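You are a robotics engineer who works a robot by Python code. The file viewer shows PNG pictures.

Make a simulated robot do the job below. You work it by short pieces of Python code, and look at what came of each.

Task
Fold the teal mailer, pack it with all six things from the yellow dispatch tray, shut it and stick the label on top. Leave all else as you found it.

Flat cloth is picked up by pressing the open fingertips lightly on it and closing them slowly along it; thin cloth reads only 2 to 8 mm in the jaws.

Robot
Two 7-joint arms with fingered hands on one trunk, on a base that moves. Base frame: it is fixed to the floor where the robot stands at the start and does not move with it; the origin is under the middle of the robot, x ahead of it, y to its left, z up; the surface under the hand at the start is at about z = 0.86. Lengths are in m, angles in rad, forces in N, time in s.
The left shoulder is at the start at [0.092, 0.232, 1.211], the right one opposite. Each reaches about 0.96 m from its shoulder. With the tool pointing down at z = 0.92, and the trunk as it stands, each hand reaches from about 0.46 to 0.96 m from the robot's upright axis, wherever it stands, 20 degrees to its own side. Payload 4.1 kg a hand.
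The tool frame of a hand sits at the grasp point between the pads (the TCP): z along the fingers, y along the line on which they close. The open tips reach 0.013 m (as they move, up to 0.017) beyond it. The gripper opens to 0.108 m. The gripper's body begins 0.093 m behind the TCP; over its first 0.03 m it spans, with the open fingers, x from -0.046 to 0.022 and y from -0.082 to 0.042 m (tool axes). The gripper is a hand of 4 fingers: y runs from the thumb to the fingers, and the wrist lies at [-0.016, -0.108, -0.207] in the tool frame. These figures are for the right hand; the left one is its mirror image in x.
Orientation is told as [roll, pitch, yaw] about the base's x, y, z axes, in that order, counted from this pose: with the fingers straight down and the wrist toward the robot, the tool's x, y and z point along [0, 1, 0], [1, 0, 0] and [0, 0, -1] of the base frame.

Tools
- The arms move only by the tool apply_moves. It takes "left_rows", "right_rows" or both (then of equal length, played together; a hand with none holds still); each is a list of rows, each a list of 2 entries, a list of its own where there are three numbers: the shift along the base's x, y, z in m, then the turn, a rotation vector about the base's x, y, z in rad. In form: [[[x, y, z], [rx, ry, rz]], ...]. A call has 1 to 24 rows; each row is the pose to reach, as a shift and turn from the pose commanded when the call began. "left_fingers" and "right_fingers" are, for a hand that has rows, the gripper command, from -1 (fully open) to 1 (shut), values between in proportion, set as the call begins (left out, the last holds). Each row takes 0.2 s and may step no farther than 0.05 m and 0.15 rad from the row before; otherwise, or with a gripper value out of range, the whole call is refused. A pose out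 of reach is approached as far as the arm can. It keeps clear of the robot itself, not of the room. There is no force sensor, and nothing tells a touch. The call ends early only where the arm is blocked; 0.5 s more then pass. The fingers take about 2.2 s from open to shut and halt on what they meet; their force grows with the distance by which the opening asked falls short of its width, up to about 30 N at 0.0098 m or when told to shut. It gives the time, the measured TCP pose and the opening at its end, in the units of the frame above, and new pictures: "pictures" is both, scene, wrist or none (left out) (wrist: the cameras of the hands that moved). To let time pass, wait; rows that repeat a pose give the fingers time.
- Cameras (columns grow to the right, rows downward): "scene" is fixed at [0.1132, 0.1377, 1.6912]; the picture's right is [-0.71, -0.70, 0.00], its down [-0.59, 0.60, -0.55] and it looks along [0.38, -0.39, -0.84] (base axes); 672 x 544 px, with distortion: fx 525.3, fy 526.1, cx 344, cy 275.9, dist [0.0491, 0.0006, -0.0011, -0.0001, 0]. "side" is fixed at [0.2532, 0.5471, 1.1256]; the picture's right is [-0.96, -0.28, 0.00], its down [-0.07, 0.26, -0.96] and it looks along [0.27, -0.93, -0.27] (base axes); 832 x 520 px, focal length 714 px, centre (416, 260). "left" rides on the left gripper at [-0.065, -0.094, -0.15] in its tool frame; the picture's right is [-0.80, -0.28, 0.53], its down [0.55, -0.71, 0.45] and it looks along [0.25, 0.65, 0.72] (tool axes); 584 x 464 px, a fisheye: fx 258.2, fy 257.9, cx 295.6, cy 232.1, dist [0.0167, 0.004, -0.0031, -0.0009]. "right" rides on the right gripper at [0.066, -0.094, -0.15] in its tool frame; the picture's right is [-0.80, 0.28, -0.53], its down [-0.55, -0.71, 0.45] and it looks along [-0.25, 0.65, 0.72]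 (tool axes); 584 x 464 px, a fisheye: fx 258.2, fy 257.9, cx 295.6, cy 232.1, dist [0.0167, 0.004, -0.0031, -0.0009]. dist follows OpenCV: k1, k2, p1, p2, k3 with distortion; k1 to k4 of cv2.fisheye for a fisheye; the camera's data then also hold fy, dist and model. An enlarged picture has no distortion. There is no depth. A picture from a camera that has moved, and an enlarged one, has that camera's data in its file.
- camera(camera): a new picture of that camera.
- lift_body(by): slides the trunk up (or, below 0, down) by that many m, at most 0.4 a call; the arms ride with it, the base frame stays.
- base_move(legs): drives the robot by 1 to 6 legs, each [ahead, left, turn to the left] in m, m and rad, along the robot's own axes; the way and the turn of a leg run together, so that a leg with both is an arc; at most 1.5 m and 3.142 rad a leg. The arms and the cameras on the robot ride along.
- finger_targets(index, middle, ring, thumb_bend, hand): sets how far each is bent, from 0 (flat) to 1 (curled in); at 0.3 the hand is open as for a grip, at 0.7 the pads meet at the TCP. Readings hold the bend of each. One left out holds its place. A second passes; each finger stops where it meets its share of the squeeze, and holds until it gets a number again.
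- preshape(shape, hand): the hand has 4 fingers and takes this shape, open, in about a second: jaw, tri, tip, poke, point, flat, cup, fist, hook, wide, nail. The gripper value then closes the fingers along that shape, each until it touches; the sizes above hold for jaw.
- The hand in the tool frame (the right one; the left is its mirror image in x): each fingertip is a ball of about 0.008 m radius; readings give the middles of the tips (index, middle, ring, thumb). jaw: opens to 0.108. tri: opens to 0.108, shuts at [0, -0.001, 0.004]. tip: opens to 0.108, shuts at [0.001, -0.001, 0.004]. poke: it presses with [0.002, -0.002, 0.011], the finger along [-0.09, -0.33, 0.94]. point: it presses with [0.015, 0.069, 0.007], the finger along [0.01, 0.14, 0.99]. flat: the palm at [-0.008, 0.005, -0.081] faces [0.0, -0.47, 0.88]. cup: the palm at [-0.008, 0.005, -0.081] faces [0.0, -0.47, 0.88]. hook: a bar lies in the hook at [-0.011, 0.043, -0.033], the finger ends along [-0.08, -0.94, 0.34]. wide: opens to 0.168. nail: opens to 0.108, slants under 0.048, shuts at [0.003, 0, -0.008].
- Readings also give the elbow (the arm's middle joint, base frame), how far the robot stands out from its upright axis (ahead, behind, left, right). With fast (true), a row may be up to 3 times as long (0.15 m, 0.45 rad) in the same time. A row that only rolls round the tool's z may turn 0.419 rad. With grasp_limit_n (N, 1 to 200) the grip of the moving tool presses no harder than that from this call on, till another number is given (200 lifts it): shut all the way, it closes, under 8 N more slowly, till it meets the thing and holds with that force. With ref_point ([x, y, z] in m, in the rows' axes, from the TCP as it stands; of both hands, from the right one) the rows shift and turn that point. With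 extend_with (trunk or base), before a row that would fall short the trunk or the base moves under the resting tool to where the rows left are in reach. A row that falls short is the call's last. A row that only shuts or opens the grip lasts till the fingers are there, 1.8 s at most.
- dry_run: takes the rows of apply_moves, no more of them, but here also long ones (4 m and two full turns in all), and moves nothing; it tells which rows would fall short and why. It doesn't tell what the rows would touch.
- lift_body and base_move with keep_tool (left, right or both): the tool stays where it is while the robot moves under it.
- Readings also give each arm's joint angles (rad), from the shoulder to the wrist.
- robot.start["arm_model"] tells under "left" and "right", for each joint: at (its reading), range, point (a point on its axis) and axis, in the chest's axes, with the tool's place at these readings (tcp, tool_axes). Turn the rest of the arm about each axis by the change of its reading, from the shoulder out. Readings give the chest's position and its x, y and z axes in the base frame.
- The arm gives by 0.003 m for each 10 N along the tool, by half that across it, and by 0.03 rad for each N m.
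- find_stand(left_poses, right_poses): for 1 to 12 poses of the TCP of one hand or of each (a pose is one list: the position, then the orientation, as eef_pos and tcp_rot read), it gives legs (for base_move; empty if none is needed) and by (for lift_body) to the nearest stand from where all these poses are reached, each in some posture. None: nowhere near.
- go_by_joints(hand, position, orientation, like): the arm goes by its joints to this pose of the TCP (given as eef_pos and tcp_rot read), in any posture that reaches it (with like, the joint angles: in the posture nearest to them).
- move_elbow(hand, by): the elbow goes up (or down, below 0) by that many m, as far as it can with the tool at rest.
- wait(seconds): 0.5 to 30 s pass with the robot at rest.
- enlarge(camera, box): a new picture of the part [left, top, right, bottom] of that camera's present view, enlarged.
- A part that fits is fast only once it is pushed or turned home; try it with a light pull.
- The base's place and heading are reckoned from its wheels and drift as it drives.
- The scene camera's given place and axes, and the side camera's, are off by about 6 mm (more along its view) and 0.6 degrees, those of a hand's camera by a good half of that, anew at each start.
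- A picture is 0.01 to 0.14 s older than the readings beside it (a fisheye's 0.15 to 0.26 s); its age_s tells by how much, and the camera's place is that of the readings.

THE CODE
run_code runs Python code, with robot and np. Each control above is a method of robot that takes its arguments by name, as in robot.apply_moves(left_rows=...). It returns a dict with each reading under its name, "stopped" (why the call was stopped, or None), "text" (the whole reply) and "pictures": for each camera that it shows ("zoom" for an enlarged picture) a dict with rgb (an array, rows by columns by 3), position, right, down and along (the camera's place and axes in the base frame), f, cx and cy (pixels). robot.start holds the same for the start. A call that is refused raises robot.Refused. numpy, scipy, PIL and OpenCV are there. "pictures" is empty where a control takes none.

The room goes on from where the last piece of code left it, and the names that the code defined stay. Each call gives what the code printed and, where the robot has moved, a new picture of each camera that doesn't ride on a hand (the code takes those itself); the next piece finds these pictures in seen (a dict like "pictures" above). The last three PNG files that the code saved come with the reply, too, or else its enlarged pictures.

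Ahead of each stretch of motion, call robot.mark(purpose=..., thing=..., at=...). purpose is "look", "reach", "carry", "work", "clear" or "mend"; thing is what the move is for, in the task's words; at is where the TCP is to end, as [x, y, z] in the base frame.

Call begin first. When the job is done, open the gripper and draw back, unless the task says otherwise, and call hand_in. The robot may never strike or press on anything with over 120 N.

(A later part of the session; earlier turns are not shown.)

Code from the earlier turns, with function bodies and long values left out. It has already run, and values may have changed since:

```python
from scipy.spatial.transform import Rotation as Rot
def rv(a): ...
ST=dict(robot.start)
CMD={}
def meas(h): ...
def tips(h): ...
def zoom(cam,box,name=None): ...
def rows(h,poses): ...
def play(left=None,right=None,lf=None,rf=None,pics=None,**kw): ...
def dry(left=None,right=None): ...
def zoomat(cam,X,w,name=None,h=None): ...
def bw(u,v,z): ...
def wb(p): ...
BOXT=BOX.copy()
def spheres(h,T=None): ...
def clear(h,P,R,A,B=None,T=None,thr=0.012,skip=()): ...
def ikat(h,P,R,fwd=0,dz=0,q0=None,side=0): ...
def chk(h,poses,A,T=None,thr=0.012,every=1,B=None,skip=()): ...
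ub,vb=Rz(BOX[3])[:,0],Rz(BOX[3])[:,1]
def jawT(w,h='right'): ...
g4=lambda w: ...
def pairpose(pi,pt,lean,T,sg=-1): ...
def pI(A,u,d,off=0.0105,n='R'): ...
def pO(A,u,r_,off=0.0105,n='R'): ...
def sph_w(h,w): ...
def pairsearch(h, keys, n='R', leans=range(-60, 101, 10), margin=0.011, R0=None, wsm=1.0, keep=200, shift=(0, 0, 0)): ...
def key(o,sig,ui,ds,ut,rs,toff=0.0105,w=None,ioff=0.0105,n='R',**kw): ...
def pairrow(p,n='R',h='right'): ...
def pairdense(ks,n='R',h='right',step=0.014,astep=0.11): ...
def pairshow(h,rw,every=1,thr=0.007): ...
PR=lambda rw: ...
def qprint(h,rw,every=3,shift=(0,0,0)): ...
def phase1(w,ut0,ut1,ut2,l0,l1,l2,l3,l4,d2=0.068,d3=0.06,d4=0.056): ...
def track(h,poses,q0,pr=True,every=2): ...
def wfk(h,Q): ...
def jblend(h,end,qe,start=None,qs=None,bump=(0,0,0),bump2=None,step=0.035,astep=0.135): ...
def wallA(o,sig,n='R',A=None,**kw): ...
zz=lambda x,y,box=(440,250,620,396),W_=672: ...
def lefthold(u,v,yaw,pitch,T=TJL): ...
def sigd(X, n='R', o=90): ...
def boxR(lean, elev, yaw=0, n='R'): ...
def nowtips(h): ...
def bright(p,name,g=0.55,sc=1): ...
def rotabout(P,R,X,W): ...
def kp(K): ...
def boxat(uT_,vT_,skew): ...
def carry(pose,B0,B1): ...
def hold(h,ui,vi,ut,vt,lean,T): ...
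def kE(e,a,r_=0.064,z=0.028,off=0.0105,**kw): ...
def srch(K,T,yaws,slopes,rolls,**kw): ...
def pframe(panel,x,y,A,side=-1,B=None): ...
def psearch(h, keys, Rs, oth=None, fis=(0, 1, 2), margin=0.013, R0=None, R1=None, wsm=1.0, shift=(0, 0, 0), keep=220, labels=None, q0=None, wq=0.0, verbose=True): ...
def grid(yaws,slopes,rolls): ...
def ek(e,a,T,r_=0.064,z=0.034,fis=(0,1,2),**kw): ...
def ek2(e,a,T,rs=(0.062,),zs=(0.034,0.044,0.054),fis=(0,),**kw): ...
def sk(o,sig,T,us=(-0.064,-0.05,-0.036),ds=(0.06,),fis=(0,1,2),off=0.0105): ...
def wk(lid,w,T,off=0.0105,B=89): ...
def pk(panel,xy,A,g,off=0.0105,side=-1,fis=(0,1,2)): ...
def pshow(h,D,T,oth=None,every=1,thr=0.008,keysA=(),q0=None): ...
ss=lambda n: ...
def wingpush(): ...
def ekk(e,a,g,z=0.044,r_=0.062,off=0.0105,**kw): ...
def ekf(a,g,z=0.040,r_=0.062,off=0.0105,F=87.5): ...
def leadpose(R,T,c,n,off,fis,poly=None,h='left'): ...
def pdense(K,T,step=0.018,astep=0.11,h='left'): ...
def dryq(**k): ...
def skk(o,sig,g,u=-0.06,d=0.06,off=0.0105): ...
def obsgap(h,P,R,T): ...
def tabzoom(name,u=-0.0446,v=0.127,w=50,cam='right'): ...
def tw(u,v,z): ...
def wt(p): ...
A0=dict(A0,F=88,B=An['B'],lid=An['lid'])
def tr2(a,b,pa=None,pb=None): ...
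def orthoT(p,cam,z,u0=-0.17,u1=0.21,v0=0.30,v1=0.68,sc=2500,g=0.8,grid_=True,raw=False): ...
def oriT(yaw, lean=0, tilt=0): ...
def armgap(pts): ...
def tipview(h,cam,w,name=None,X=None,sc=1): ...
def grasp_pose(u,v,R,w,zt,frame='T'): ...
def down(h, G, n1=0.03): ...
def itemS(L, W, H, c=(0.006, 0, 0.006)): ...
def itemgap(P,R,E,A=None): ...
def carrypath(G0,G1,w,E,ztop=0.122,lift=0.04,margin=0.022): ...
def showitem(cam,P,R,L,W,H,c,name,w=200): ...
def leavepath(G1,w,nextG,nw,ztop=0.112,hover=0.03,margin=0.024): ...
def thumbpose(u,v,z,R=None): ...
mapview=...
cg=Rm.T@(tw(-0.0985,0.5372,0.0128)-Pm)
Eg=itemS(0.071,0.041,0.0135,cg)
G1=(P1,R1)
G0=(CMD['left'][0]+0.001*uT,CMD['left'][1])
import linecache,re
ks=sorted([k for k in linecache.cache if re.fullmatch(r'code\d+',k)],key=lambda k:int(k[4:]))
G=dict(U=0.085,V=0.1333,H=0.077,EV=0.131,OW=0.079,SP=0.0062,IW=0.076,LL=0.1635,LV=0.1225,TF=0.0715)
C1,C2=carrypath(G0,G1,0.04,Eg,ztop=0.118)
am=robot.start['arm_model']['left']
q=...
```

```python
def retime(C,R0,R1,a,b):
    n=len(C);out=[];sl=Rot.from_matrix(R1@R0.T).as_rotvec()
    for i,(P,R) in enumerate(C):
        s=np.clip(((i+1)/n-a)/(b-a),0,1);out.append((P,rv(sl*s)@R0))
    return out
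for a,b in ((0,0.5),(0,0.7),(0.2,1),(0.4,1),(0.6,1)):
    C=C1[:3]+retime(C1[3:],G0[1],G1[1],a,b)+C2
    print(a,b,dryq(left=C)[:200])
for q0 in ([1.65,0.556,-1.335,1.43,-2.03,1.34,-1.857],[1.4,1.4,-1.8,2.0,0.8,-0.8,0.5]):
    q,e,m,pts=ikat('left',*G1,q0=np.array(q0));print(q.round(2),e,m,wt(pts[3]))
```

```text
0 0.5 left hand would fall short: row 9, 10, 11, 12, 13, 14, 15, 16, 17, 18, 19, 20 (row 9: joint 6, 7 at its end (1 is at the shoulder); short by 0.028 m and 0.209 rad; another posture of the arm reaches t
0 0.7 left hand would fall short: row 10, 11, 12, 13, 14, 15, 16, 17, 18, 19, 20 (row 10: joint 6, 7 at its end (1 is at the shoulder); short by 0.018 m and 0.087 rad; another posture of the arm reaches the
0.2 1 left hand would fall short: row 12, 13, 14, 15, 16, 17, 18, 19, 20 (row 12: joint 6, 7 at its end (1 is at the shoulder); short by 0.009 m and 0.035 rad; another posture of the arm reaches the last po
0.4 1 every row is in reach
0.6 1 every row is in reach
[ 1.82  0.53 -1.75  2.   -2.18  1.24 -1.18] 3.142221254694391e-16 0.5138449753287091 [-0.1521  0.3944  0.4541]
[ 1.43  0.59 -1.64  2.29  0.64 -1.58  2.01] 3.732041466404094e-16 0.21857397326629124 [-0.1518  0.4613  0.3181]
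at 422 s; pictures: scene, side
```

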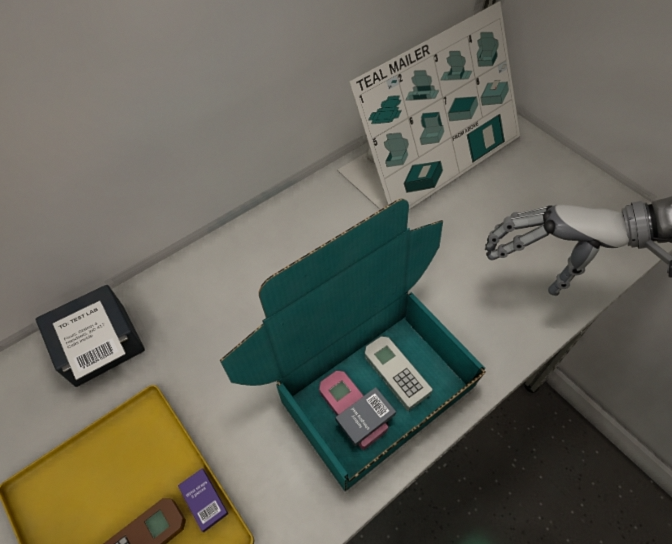

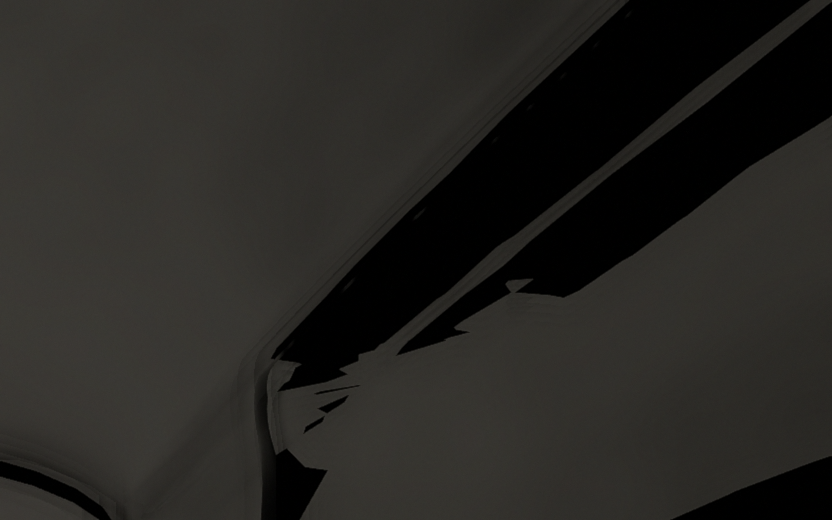

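```python
def resample(C,start,step=0.036,astep=0.135):
    K=[start]+list(C);P=np.array([k[0] for k in K]);R=Rot.from_matrix(np.array([k[1] for k in K]))
    ds=np.maximum(np.linalg.norm(np.diff(P,axis=0),axis=1)/step,(R[1:]*R[:-1].inv()).magnitude()/astep)+1e-9;s=np.r_[0,np.cumsum(ds)];m=int(np.ceil(s[-1]))
    from scipy.spatial.transform import Slerp
    t=np.linspace(0,s[-1],m+1)[1:];t[-1]=s[-1];Rs=Slerp(s,R)(t).as_matrix()
    return [(np.array([np.interp(x,s,P[:,j]) for j in range(3)]),Rs[i]) for i,x in enumerate(t)]
def smoothturn(C,start,R1,p):
    D=resample([(c[0],start[1]) for c in C],start,step=0.004);n=len(D);w=Rot.from_matrix(R1@start[1].T).as_rotvec()
    return resample([(P,rv(w*p((i+1)/n))@start[1]) for i,(P,_) in enumerate(D)],start)
def qshow(C,h='left',every=1):
    q=None
    for i,(P,R) in enumerate(C):
        q,e,m,pts=ikat(h,P,R,q0=q)
        if i%every==0 or i==len(C)-1: print(i,wt(P).round(3),np.round(np.degrees(np.arctan2(R[1,1],R[0,1]))-BOXT[3]),np.round(q,2),round(e,3),wt(pts[3]).round(2))
for pw in (3,5):
    C=C1[:3]+smoothturn(C1[3:],C1[2],G1[1],lambda s:s**pw)+C2
    print(pw,len(C),dryq(left=C)[:200]);qshow(C,every=2)
    print([clear('left',P,R,A0,T=jawT(0.04,'left'),thr=0.02) for P,R in C[6:]],[itemgap(P,R,Eg) for P,R in C[6::2]])
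```

```text
3 24 every row is in reach
0 [-0.105  0.536  0.03 ] -95.0 [ 0.91  1.46 -1.31  1.48 -0.74  1.17  1.33] 0.0 [-0.39  0.72  0.34]
2 [-0.105  0.536  0.062] -95.0 [ 0.92  1.49 -1.26  1.5  -0.75  1.22  1.38] 0.0 [-0.4   0.72  0.35]
4 [-0.104  0.467  0.077] -95.0 [ 0.99  1.45 -1.26  1.64 -0.8   1.13  1.57] 0.0 [-0.38  0.71  0.35]
6 [-0.102  0.399  0.094] -92.0 [ 1.1   1.4  -1.32  1.75 -0.86  1.01  1.79] 0.0 [-0.35  0.7   0.35]
8 [-0.1    0.331  0.109] -85.0 [ 1.28  1.34 -1.47  1.86 -0.92  0.82  2.07] 0.0 [-0.32  0.68  0.38]
10 [-0.098  0.264  0.12 ] -71.0 [ 1.69  1.25 -1.93  1.98 -0.95  0.44  2.45] 0.0 [-0.28  0.64  0.46]
12 [-0.097  0.215  0.124] -56.0 [ 1.48  1.18 -1.59  2.4   0.98 -0.71  0.8 ] 0.0 [-0.26  0.63  0.4 ]
14 [-0.096  0.177  0.124] -41.0 [ 1.26  0.99 -1.31  2.43  0.82 -1.13  1.11] 0.0 [-0.23  0.6   0.32]
16 [-0.095  0.145  0.123] -26.0 [ 1.39  0.86 -1.45  2.42  0.72 -1.32  1.51] 0.0 [-0.19  0.55  0.34]
18 [-0.095  0.119  0.12 ] -11.0 [ 1.55  0.72 -1.58  2.38  0.75 -1.47  1.88] 0.0 [-0.16  0.49  0.38]
20 [-0.094  0.106  0.095] -3.0 [ 1.55  0.63 -1.64  2.33  0.75 -1.55  2.05] 0.0 [-0.15  0.46  0.37]
22 [-0.094  0.106  0.064] -3.0 [ 1.46  0.6  -1.64  2.3   0.66 -1.58  2.02] 0.0 [-0.15  0.46  0.33]
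23 [-0.094  0.106  0.057] -3.0 [ 1.43  0.59 -1.64  2.29  0.64 -1.58  2.01] 0.0 [-0.15  0.46  0.32]
['', '', '', '', '', '', '', '', '', '', '', '', '', '', '', 'F/th3:18 F/th2:18', 'F/th3:17 F/th2:17', 'F/th3:17 F/th2:17'] [('tray', 49), ('tray', 64), ('oL', 44), ('sL', 22), ('sL', 22), ('sL', 21), ('sL', 36), ('sL', 41), ('base', 40)]
5 26 every row is in reach
0 [-0.105  0.536  0.03 ] -95.0 [ 0.91  1.46 -1.31  1.48 -0.74  1.17  1.33] 0.0 [-0.39  0.72  0.34]
2 [-0.105  0.536  0.062] -95.0 [ 0.92  1.49 -1.26  1.5  -0.75  1.22  1.38] 0.0 [-0.4   0.72  0.35]
4 [-0.104  0.468  0.077] -95.0 [ 0.99  1.45 -1.27  1.63 -0.8   1.14  1.56] 0.0 [-0.38  0.71  0.35]
6 [-0.102  0.4    0.094] -95.0 [ 1.1   1.39 -1.31  1.73 -0.85  1.05  1.74] 0.0 [-0.35  0.7   0.35]
8 [-0.1    0.332  0.109] -93.0 [ 1.24  1.31 -1.41  1.81 -0.89  0.93  1.94] 0.0 [-0.31  0.68  0.37]
10 [-0.098  0.264  0.12 ] -85.0 [ 1.46  1.22 -1.63  1.88 -0.93  0.71  2.2 ] 0.0 [-0.28  0.65  0.4 ]
12 [-0.097  0.208  0.124] -71.0 [ 1.95  1.05 -2.24  2.02 -0.63  0.2   2.3 ] 0.0 [-0.25  0.57  0.51]
14 [-0.096  0.174  0.124] -56.0 [ 1.33  1.04 -1.37  2.38  0.98 -0.9   0.81] 0.0 [-0.23  0.61  0.35]
16 [-0.095  0.15   0.123] -41.0 [ 1.29  0.91 -1.34  2.4   0.8  -1.16  1.16] 0.0 [-0.21  0.58  0.32]
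18 [-0.095  0.13   0.121] -26.0 [ 1.41  0.81 -1.47  2.4   0.72 -1.33  1.54] 0.0 [-0.18  0.54  0.34]
20 [-0.095  0.114  0.119] -11.0 [ 1.55  0.71 -1.58  2.37  0.76 -1.47  1.89] 0.0 [-0.16  0.49  0.38]
22 [-0.094  0.106  0.095] -3.0 [ 1.55  0.63 -1.64  2.33  0.75 -1.55  2.05] 0.0 [-0.15  0.46  0.37]
24 [-0.094  0.106  0.064] -3.0 [ 1.46  0.6  -1.64  2.3   0.66 -1.58  2.02] 0.0 [-0.15  0.46  0.33]
25 [-0.094  0.106  0.057] -3.0 [ 1.43  0.59 -1.64  2.29  0.64 -1.58  2.01] 0.0 [-0.15  0.46  0.32]
['', '', '', '', '', '', '', '', '', '', '', '', '', '', '', '', '', 'F/th3:18 F/th2:18', 'F/th3:17 F/th2:17', 'F/th3:17 F/th2:17'] [('tray', 49), ('tray', 63), ('oL', 48), ('oL', 22), ('sL', 22), ('sL', 21), ('iL', 27), ('sL', 40), ('sL', 41), ('base', 40)]
at 422 s; pictures: scene, side
```

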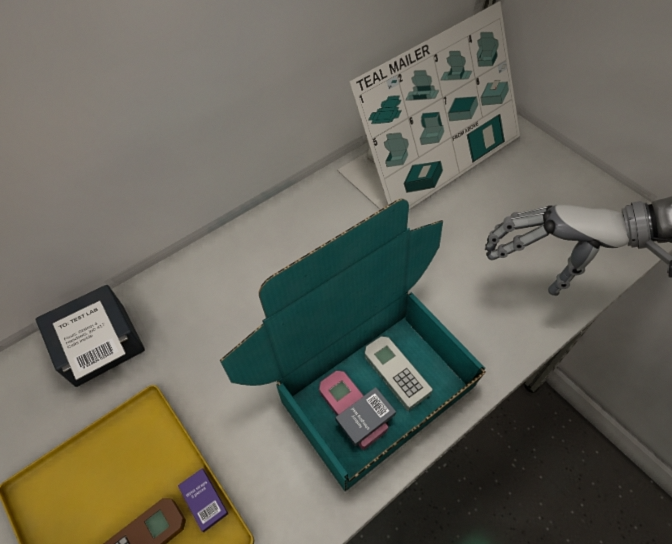

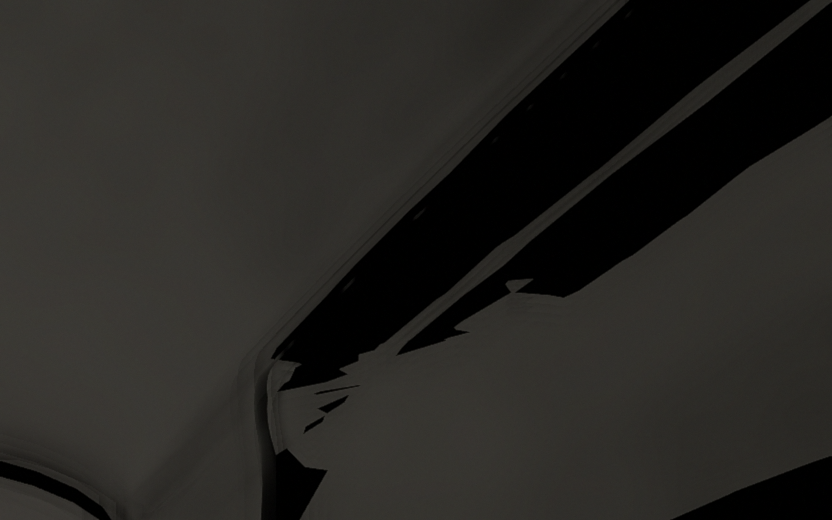

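```python
C1,C2=carrypath(G0,G1,0.04,Eg,ztop=0.122,margin=0.03)
C=C1[:3]+smoothturn(C1[3:],C1[2],G1[1],lambda s:s**4)
msg=dryq(left=C+C2);print(msg,len(C))
if 'every row' in msg:
    robot.mark(purpose='carry',thing='green carton',at=list(G1[0]))
    r=play(left=C)
    print(ST['left_opening'],ST['left_joint angles'],'dev',(meas('left')[0]-CMD['left'][0]).round(4))
    showitem('scene',*meas('left'),0.071,0.041,0.0135,cg,'a.png')
    zoom('left',[170,130,470,430],'b.png')
```

```text
auto: worst shortfall mm 0.1 min gap 22.8 [ 0.    0.    0.01  0.   -0.   -0.    0.    0.01  0.06  0.    0.   -0.  ]
every row is in reach 21
0.0367 [2.299, 0.489, -2.302, 2.36, 0.759, -0.869, 2.583] dev [ 0.0003  0.0004 -0.0006]
at 428 s; pictures: scene, side, a.png, b.png
```

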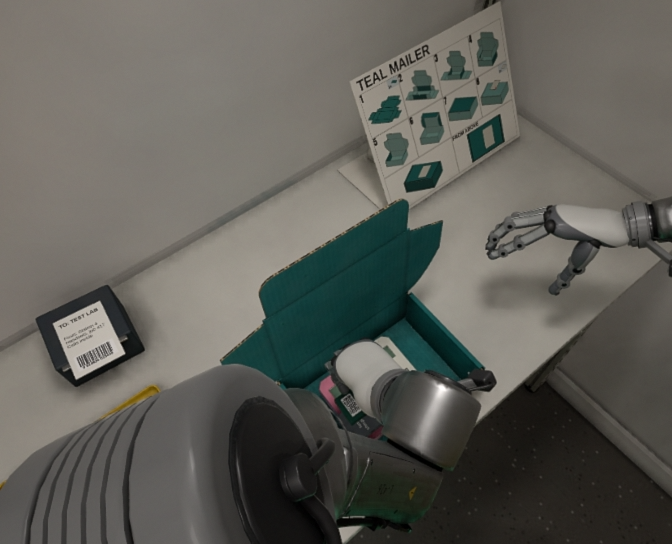

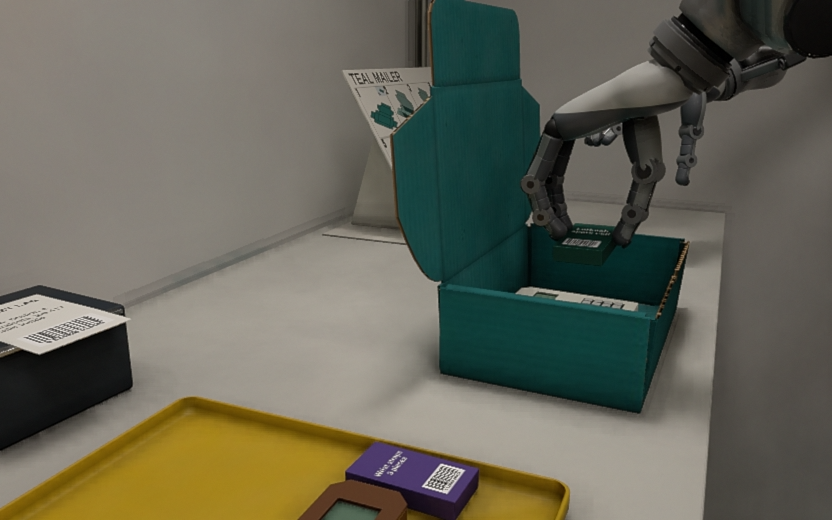

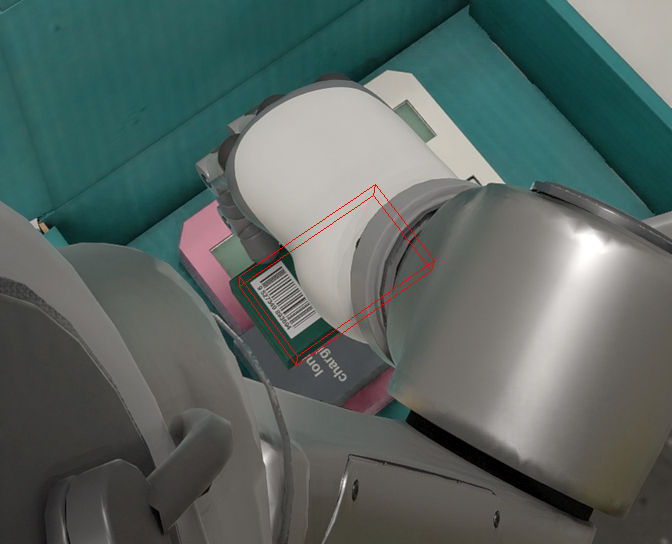

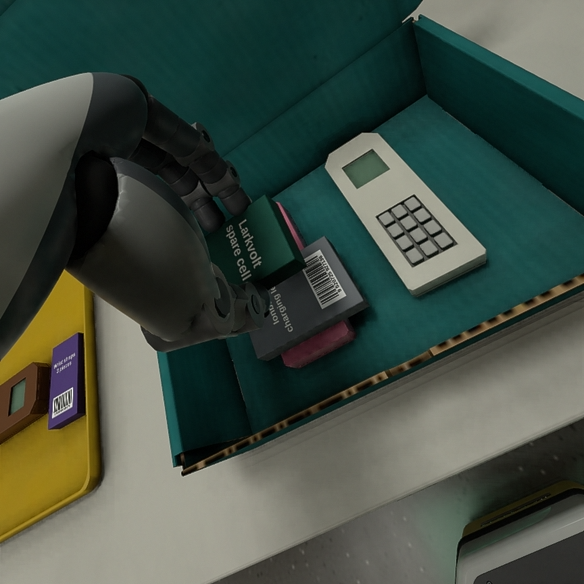

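```python
G1=(G1[0]-0.002*vb,G1[1]);C2=down('left',G1)
r=play(left=C2);print('dev',(meas('left')[0]-CMD['left'][0]).round(4),ST['left_opening'],ST['left_joint angles'])
Gb=grasp_pose(-0.033,0.4655-0.006,oriT(0,0,-2),0.049,0.0177)
rel,tr=leavepath(G1,0.052,Gb,0.07,ztop=0.112)
print(dryq(left=rel+tr+[Gb]));qshow(rel+tr+[Gb],every=3)
zoom('left',[170,130,470,430],'b.png');showitem('side',*meas('left'),0.071,0.041,0.0135,cg,'a.png')
```

```text
dev [-0.      0.0003  0.001 ] 0.0367 [2.019, 0.48, -2.204, 2.316, 0.67, -1.096, 2.529]
auto: worst shortfall mm 0.0 min gap 24.0 [-0.    0.01  0.03  0.    0.   -0.   -0.    0.    0.01  0.    0.   -0.  ]
every row is in reach
0 [-0.094  0.104  0.057] -3.0 [ 1.43  0.6  -1.64  2.3   0.64 -1.58  2.01] 0.0 [-0.15  0.46  0.32]
3 [-0.094  0.104  0.087] -3.0 [ 1.53  0.62 -1.64  2.33  0.73 -1.56  2.04] 0.0 [-0.15  0.46  0.36]
6 [-0.083  0.176  0.119] -3.0 [ 1.51  0.85 -1.58  2.43  0.76 -1.5   1.93] 0.0 [-0.18  0.53  0.38]
9 [-0.065  0.283  0.112] -2.0 [ 1.27  1.13 -1.42  2.46  0.69 -1.41  1.67] 0.0 [-0.26  0.63  0.34]
12 [-0.046  0.389  0.092] -1.0 [ 0.97  1.33 -1.19  2.38  0.67 -1.22  1.41] 0.0 [-0.34  0.69  0.32]
15 [-0.033  0.46   0.052] 0.0 [ 0.72  1.38 -1.02  2.26  0.63 -1.07  1.25] 0.0 [-0.39  0.71  0.29]
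16 [-0.033  0.46   0.022] 0.0 [ 0.65  1.33 -1.01  2.22  0.56 -1.06  1.25] 0.0 [-0.39  0.71  0.27]
at 429 s; pictures: scene, side, b.png, a.png
```

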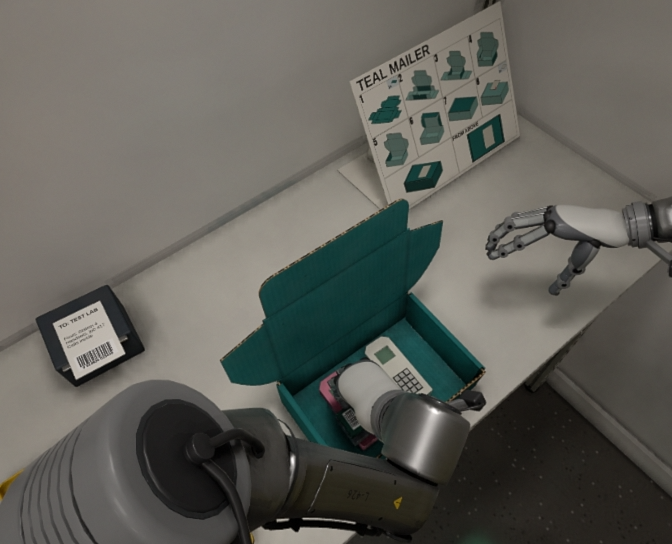

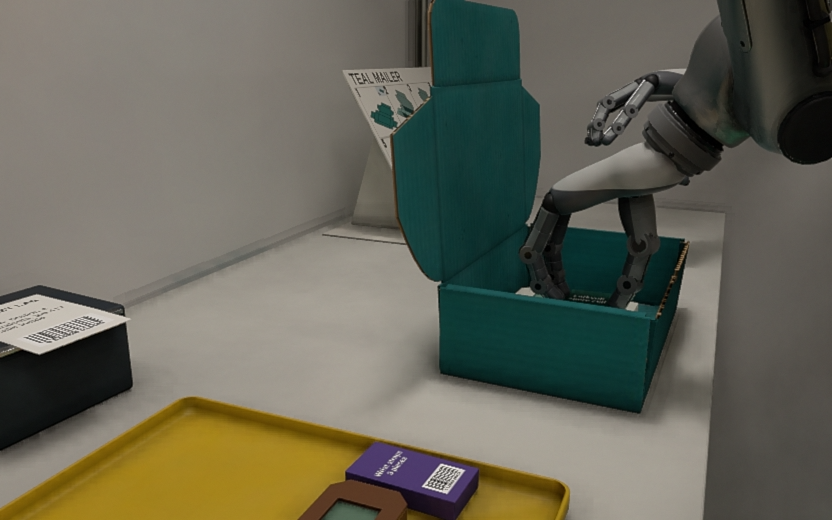

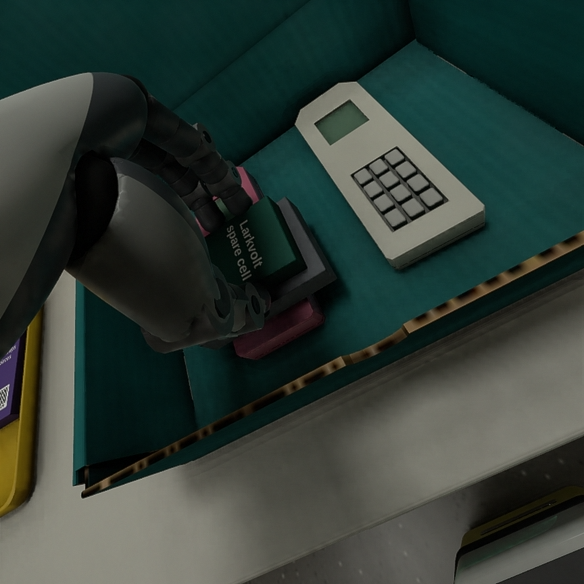

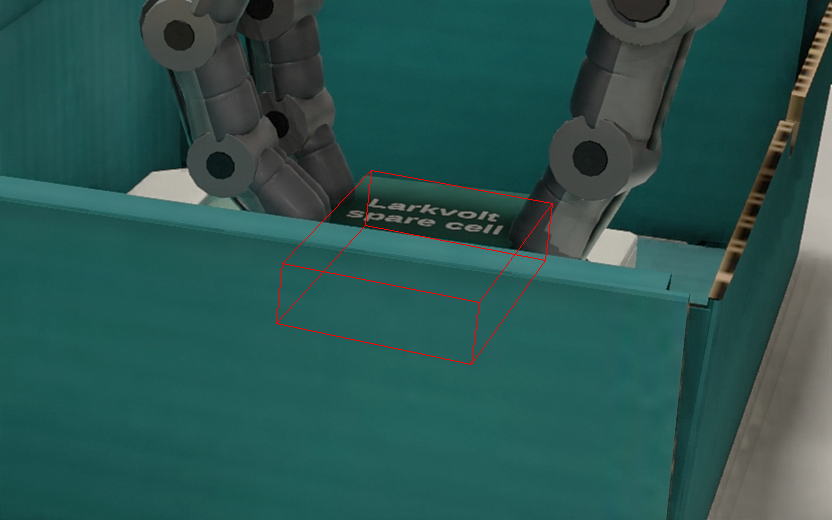

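```python
robot.mark(purpose='clear',thing='green carton',at=list(rel[-1][0]))
r=play(left=[G1]+rel,lf=g4(0.054))
robot.mark(purpose='reach',thing='brown handset',at=list(Gb[0]))
r=play(left=tr+[tr[-1]],lf=g4(0.072))
print(ST['left_opening'],ST['left_joint angles'],wt(tips('left')).round(4))
p=mapview('a.png',u0=-0.11,u1=0.04,v0=0.33,v1=0.56,z=0.0258)
z=zoomat('scene',bw(0,0,0.03),200);I=orthoT(z,'scene',0.041,u0=-0.18,u1=0.03,v0=-0.08,v1=0.22,sc=3000);I.save('b.png')
```

```text
0.0693 [1.595, 1.463, -2.159, 2.251, 0.386, -0.737, 1.752] [[ 0.0073  0.4519  0.0503]
 [ 0.0084  0.4696  0.0504]
 [ 0.0085  0.4883  0.0543]
 [-0.0784  0.465   0.0483]]
at 435 s; pictures: scene, side, a.png, b.png
```

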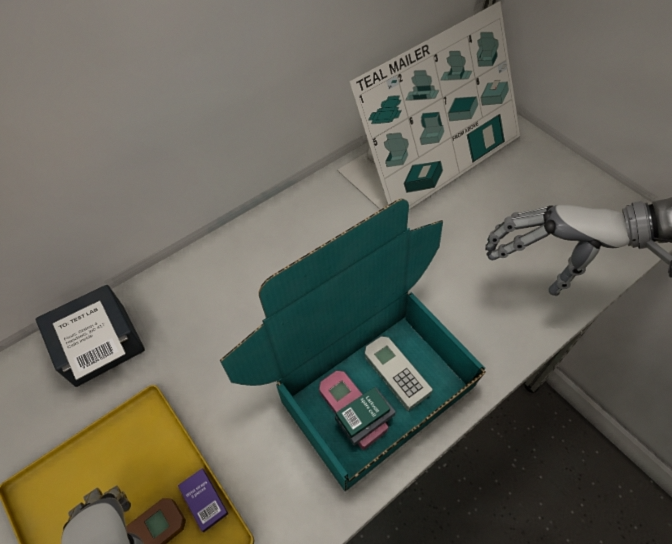

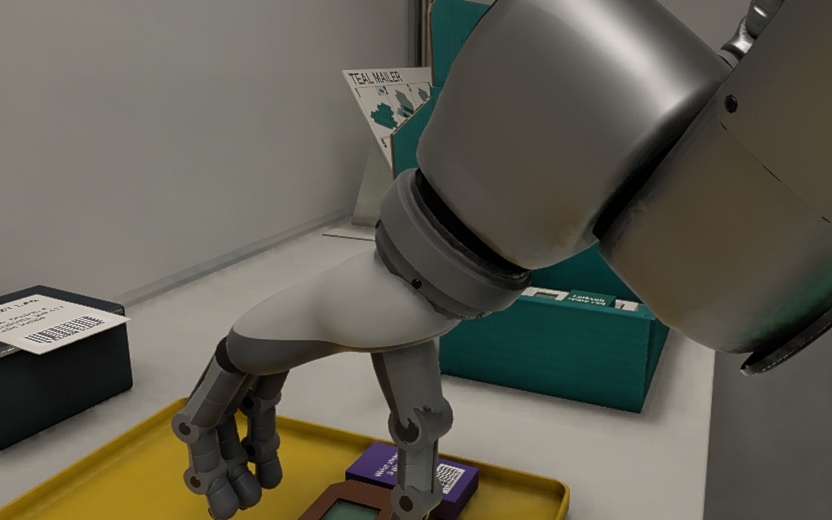

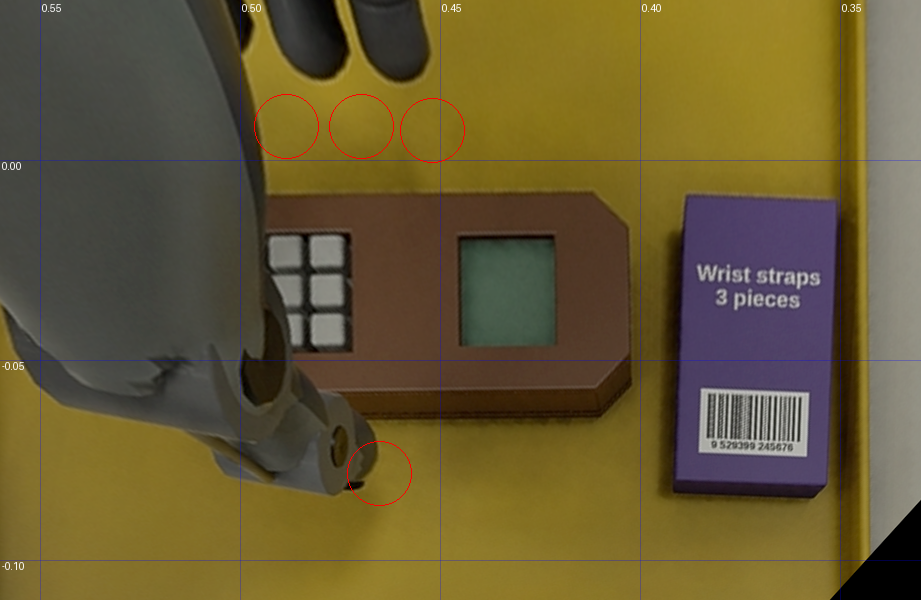

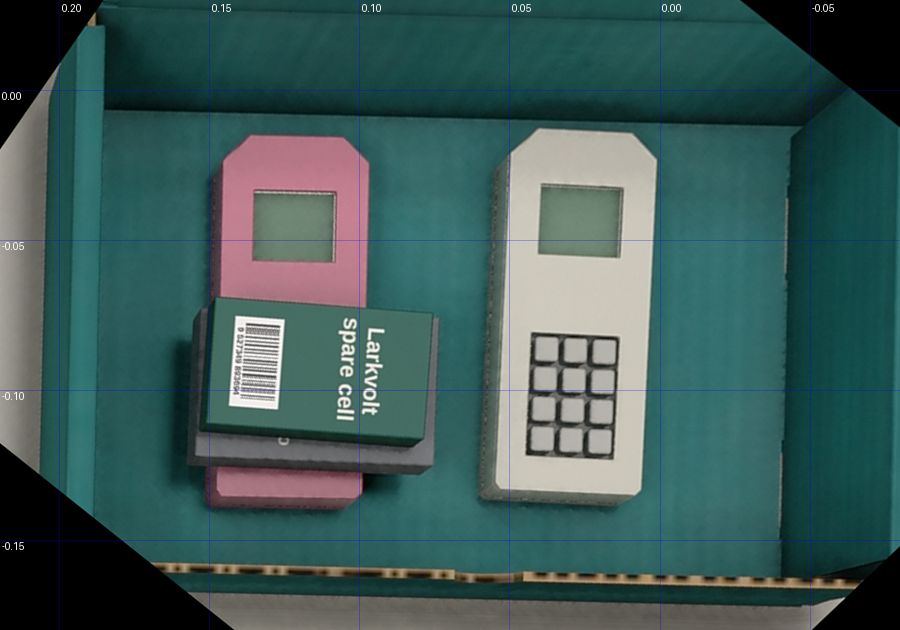

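```python
def boxgap(h,P,R,T,lo,hi):
    S,N=spheres(h,T);X=wb(S[:,:3]@R.T+P);d=np.linalg.norm(np.maximum(0,np.maximum(np.array(lo)-X,X-np.array(hi))),axis=1)-S[:,3];i=d.argmin();return N[i],round(d[i]*1000,1)
print(wb(tw(-0.07,0.075,0.0545)),wb(tw(-0.125,0.075,0.0545)),wb(tw(-0.0735,0.0275,0.0258)))
for off in (0,0.008,0.015):
  for vv in (-0.046,-0.05):
    Gb=grasp_pose(-0.0315,0.4645-0.005+off,oriT(0,0,-2),0.049,0.0177)
    cb=Gb[1].T@(tw(-0.0325,0.4645,0.016)-Gb[0])
    R1=oriT(-92.5,0,-2);P1=bw(0.008,vv,0)-R1@cb;P1[2]=Gb[0][2]+0.0196+0.0008
    print(off,vv,cb.round(3),boxgap('left',P1,R1,jawT(0.059,'left'),[-0.047,0.005,0],[0.008,0.087,0.0545]),clear('left',P1,R1,A0,T=jawT(0.059,'left'),thr=0.02))
```

```text
[0.0084 0.0073 0.0545] [-0.0466  0.006   0.0545] [ 0.006  -0.0403  0.0258]
0 -0.046 [ 0.005 -0.001  0.006] ('th2', np.float64(-2.2)) sR/mid2:15 sR/mid1:15 sR/ring2:20 iR/mid2:15 iR/mid1:15 iR/ring1:20
0 -0.05 [ 0.005 -0.001  0.006] ('th2', np.float64(-0.6)) eBR/mid2:18 eBR/mid1:19 oR/mid2:17 oR/mid1:17 sR/mid2:11 sR/mid1:11 sR/ring2:16 iR/mid2:11 iR/mid1:11 iR/ring1:16
0.008 -0.046 [-0.003 -0.001  0.006] ('th2', np.float64(0.5)) sR/mid2:15 sR/mid1:15 sR/ring2:19 iR/mid2:15 iR/mid1:15 iR/ring1:19 lid/wrist:16 T/wrist:16
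0.008 -0.05 [-0.003 -0.001  0.006] ('th2', np.float64(1.9)) eBR/mid2:17 eBR/mid1:18 oR/mid2:17 oR/mid1:17 sR/mid2:11 sR/mid1:11 sR/ring2:15 iR/mid2:11 iR/mid1:11 iR/ring1:15 lid/wrist:16 T/wrist:16
0.015 -0.046 [-0.01  -0.001  0.006] ('th2', np.float64(6.0)) eBR/mid2:20 eBR/mid1:20 sR/mid2:15 sR/mid1:15 sR/ring2:19 iR/mid2:15 iR/mid1:15 iR/ring1:19 lid/wrist:9 T/wrist:9
0.015 -0.05 [-0.01  -0.001  0.006] ('th2', np.float64(7.0)) eBR/mid2:16 eBR/mid1:16 oR/mid2:17 oR/mid1:17 sR/mid2:11 sR/mid1:11 sR/ring2:15 iR/mid2:11 iR/mid1:11 iR/ring1:15 lid/wrist:9 T/wrist:9
at 435 s; pictures: none, as the robot has not moved
```

```python
Gb=grasp_pose(-0.0308,0.4645-0.005+0.012,oriT(0,0,-2),0.049,0.0170)
robot.mark(purpose='reach',thing='brown handset',at=list(Gb[0]))
r=play(left=down('left',Gb))
print(wt(tips('left')).round(4))
r=play(left=[Gb],lf=1,grasp_limit_n=15)
print(ST['left_opening'],wt(tips('left')).round(4),'dev',(meas('left')[0]-CMD['left'][0]).round(4))
p=mapview('a.png',u0=-0.11,u1=0.04,v0=0.33,v1=0.56,z=0.0258)
Pm,Rm=meas('left');cb=Rm.T@(tw(-0.0325,0.4645,0.016)-Pm);Eb=itemS(0.123,0.049,0.0195,cb)
R1=oriT(-92.0,0,-2);P1=bw(0.007,-0.051,0)-R1@cb;P1[2]=Pm[2]+0.0196+0.0008;G1=(P1,R1)
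C1,C2=carrypath(CMD['left'],G1,0.049,Eb,ztop=0.122,margin=0.026)
print(len(C1),dryq(left=C1+C2));qshow(C1+C2,every=2)
print([clear('left',P,R,A0,T=jawT(0.049,'left'),thr=0.016) for P,R in (C1+C2)[6:]],[itemgap(P,R,Eb) for P,R in (C1+C2)[6::2]])
```

```text
[[ 0.0105  0.4637  0.0197]
 [ 0.0117  0.4814  0.0198]
 [ 0.0117  0.5001  0.0237]
 [-0.0751  0.4767  0.0177]]
0.0468 [[-0.0022  0.4633  0.0192]
 [-0.0023  0.4816  0.0189]
 [-0.0035  0.4995  0.0232]
 [-0.064   0.475   0.0185]] dev [-0.0014  0.0002  0.0007]
auto: worst shortfall mm 0.1 min gap 24.9 [-0.02 -0.    0.05 -0.    0.    0.   -0.05 -0.    0.04  0.    0.02  0.01]
17 every row is in reach
0 [-0.031  0.472  0.029] 0.0 [ 0.82  1.42 -1.22  2.22  0.57 -0.95  1.34] 0.0 [-0.39  0.71  0.31]
2 [-0.031  0.472  0.061] 0.0 [ 0.73  1.41 -1.01  2.26  0.68 -1.05  1.23] 0.0 [-0.4   0.72  0.3 ]
4 [-0.043  0.41   0.087] -12.0 [ 0.82  1.37 -1.01  2.34  0.77 -1.06  1.1 ] 0.0 [-0.38  0.71  0.3 ]
6 [-0.055  0.347  0.107] -24.0 [ 0.94  1.31 -1.05  2.38  0.87 -1.05  0.99] 0.0 [-0.34  0.69  0.31]
8 [-0.067  0.283  0.122] -37.0 [ 1.05  1.22 -1.09  2.39  0.98 -1.04  0.86] 0.0 [-0.3   0.67  0.31]
10 [-0.076  0.216  0.13 ] -50.0 [ 1.15  1.08 -1.12  2.36  1.09 -1.02  0.71] 0.0 [-0.26  0.63  0.31]
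12 [-0.08   0.149  0.133] -63.0 [ 1.23  0.93 -1.14  2.27  1.21 -1.    0.51] 0.0 [-0.22  0.59  0.31]
14 [-0.077  0.082  0.13 ] -78.0 [ 1.29  0.75 -1.15  2.12  1.36 -0.98  0.25] 0.0 [-0.18  0.53  0.3 ]
16 [-0.066  0.016  0.122] -92.0 [ 1.33  0.56 -1.13  1.9   1.51 -1.02 -0.08] 0.0 [-0.15  0.46  0.29]
18 [-0.066  0.016  0.078] -92.0 [ 1.25  0.53 -1.16  1.89  1.44 -1.   -0.11] 0.0 [-0.16  0.45  0.26]
20 [-0.066  0.016  0.049] -92.0 [ 1.2   0.51 -1.17  1.87  1.39 -0.99 -0.13] 0.0 [-0.16  0.45  0.23]
21 [-0.066  0.016  0.042] -92.0 [ 1.19  0.51 -1.17  1.86  1.38 -0.99 -0.13] 0.0 [-0.17  0.45  0.23]
['', '', '', '', '', '', '', '', '', '', '', '', '', 'lid/wrist:16 T/wrist:15', 'sR/mid2:15 sR/mid1:15 iR/mid2:15 iR/mid1:15 lid/wrist:14 T/wrist:14', 'sR/mid2:13 sR/mid1:13 iR/mid2:13 iR/mid1:13 lid/wrist:14 T/wrist:14'] [('tray', 62), ('oL', 30), ('sL', 29), ('sL', 31), ('lid', 30), ('lid', 19), ('B', 16), ('B', 14)]
at 437 s; pictures: scene, side, a.png
```

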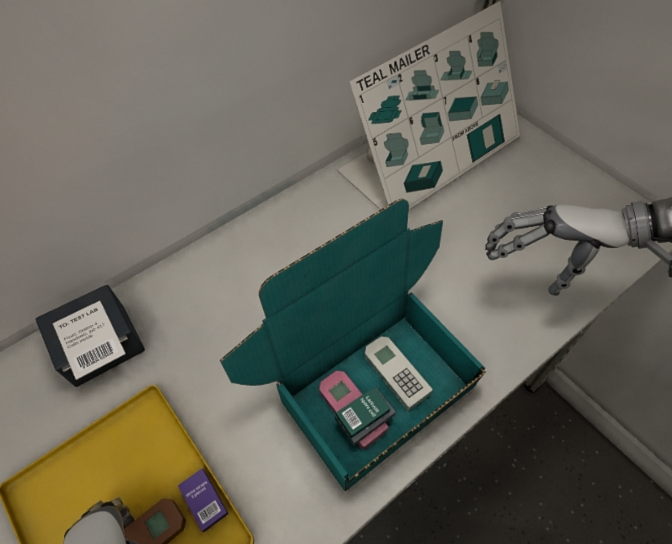

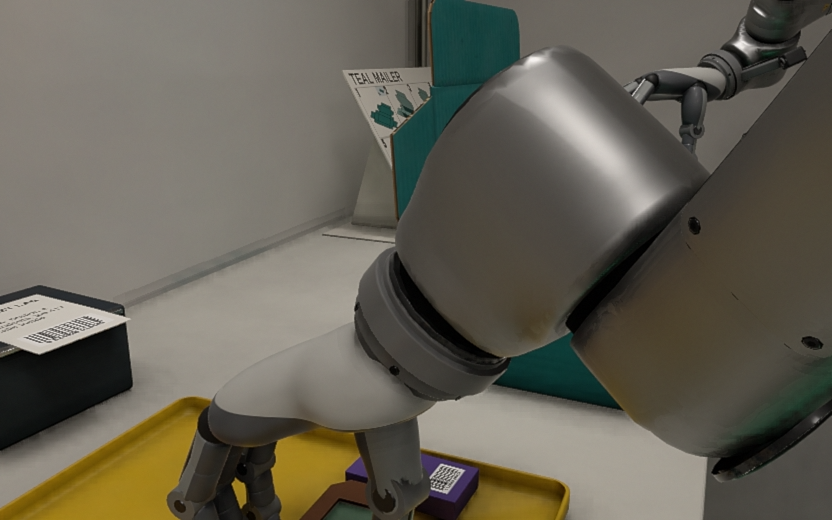

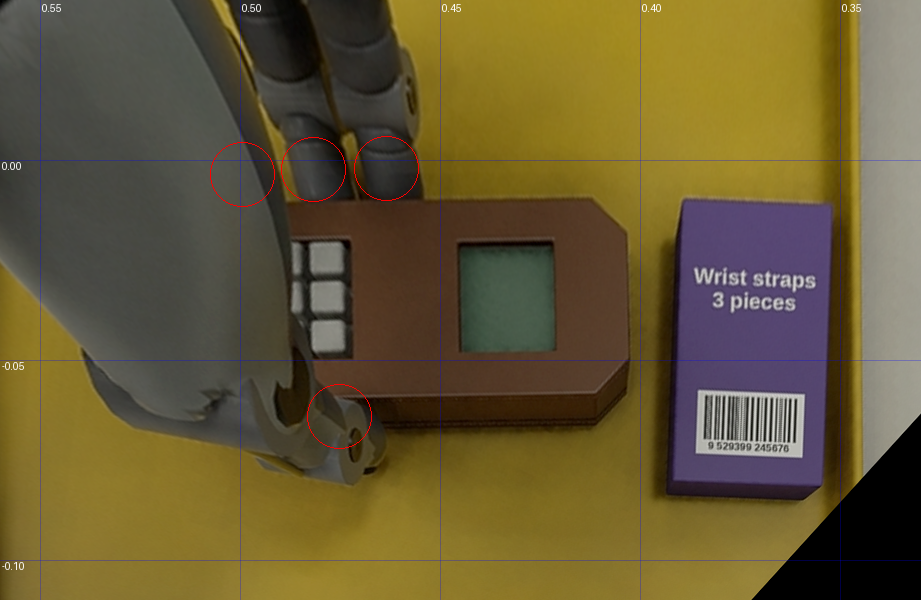

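```python
robot.mark(purpose='carry',thing='brown handset',at=list(G1[0]))
r=play(left=C1)
print(ST['left_opening'],ST['left_joint angles'],'dev',(meas('left')[0]-CMD['left'][0]).round(4))
showitem('scene',*meas('left'),0.123,0.049,0.0195,cb,'a.png',w=240);showitem('side',*meas('left'),0.123,0.049,0.0195,cb,'b.png',w=300)
```

```text
0.0443 [2.159, 0.468, -2.347, 1.864, 0.82, 0.311, 1.023] dev [-0.0012 -0.0011 -0.0014]
at 442 s; pictures: scene, side, a.png, b.png
```

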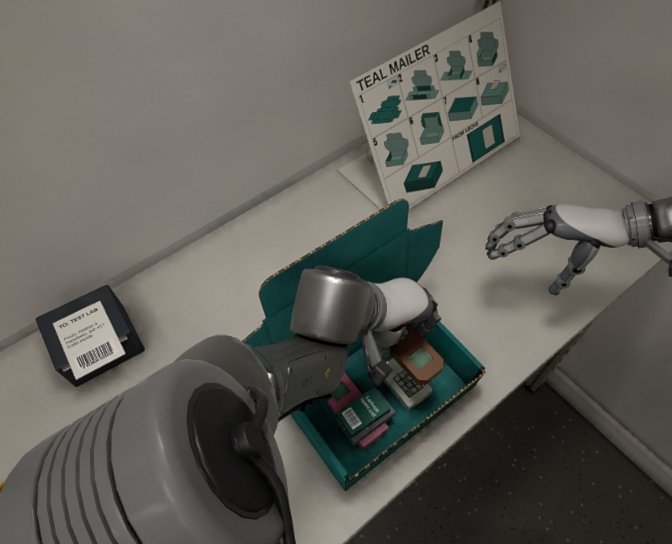

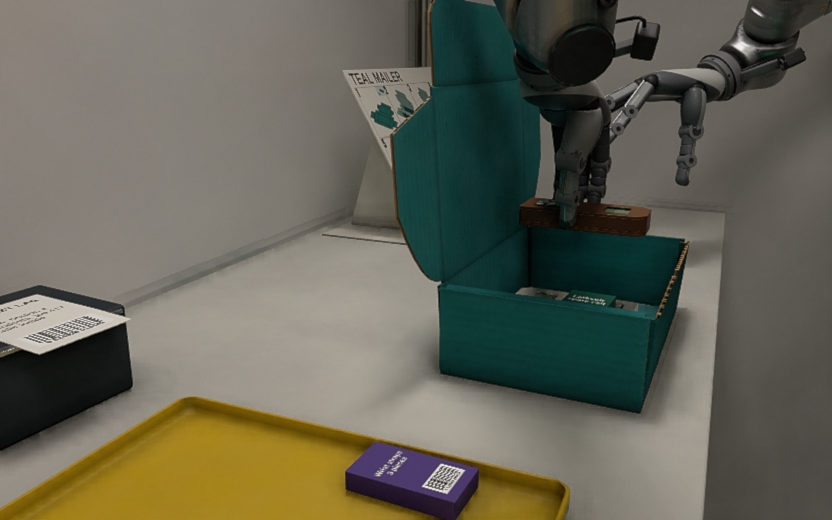

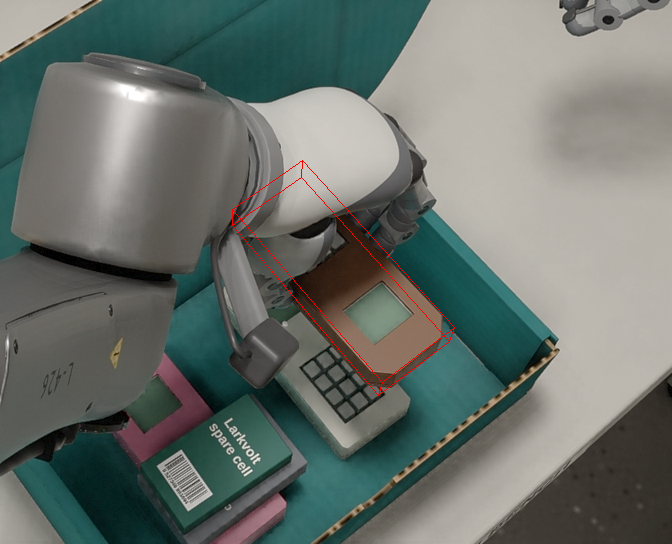

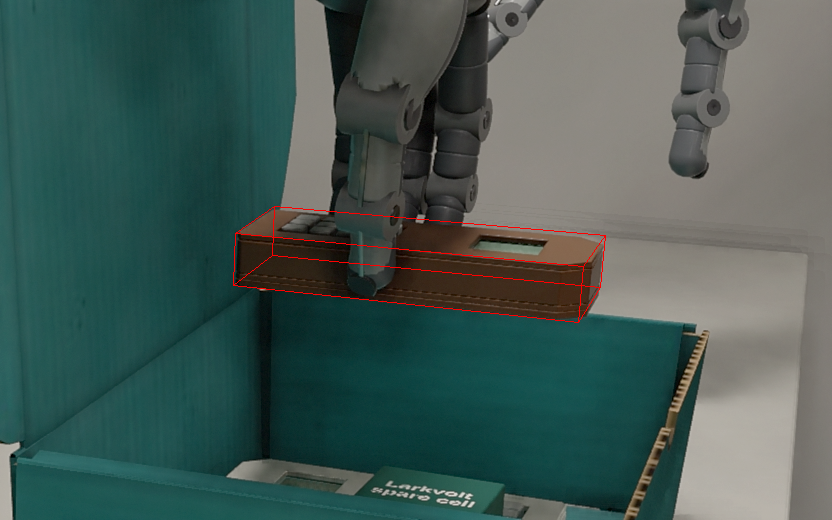

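```python
r=play(left=C2);print('dev',(meas('left')[0]-CMD['left'][0]).round(4),ST['left_opening'],ST['left_joint angles'])
Gp=grasp_pose(-0.0425,0.3705,oriT(-1.5,0,-2),0.074,0.0160)
rel,tr=leavepath(G1,0.057,Gp,0.094,ztop=0.112)
print(len(tr),dryq(left=rel+tr+[Gp]));qshow(rel+tr+[Gp],every=3)
print([clear('left',P,R,A0,T=jawT(0.094,'left'),thr=0.016) for P,R in tr])
showitem('scene',*meas('left'),0.123,0.049,0.0195,cb,'a.png',w=240);zoom('left',[170,130,470,430],'b.png')
```

```text
dev [-0.0021 -0.0004 -0.0009] 0.0449 [1.944, 0.454, -2.265, 1.831, 0.789, 0.168, 0.922]
auto: worst shortfall mm 0.0 min gap 24.0 [-0.03  0.01  0.03 -0.   -0.    0.   -0.05  0.01  0.05 -0.   -0.    0.  ]
13 every row is in reach
0 [-0.066  0.016  0.042] -92.0 [ 1.85  0.49 -2.19  1.69  0.13  0.24  1.51] 0.0 [-0.15  0.38  0.45]
3 [-0.066  0.016  0.068] -92.0 [ 1.73  0.56 -1.94  1.56 -0.59  0.42  2.13] 0.0 [-0.15  0.41  0.42]
6 [-0.07   0.047  0.116] -84.0 [ 1.91  0.66 -2.09  1.75 -0.37  0.28  2.1 ] 0.0 [-0.17  0.43  0.49]
9 [-0.081  0.138  0.123] -62.0 [ 1.3   0.93 -1.3   2.29  1.06 -0.91  0.66] 0.0 [-0.21  0.58  0.33]
12 [-0.082  0.227  0.119] -39.0 [ 1.13  1.11 -1.22  2.43  0.83 -1.08  1.  ] 0.0 [-0.27  0.64  0.31]
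15 [-0.066  0.314  0.099] -17.0 [ 1.03  1.24 -1.22  2.45  0.68 -1.18  1.28] 0.0 [-0.31  0.68  0.31]
18 [-0.043  0.371  0.05 ] -2.0 [ 0.88  1.22 -1.19  2.34  0.55 -1.25  1.42] 0.0 [-0.33  0.68  0.28]
19 [-0.043  0.371  0.02 ] -2.0 [ 0.8   1.18 -1.17  2.3   0.47 -1.24  1.4 ] 0.0 [-0.34  0.68  0.25]
['', '', '', '', '', '', '', '', '', '', '', 'tray/thT:13', 'tray/thT:-12']
at 444 s; pictures: scene, side, a.png, b.png
```

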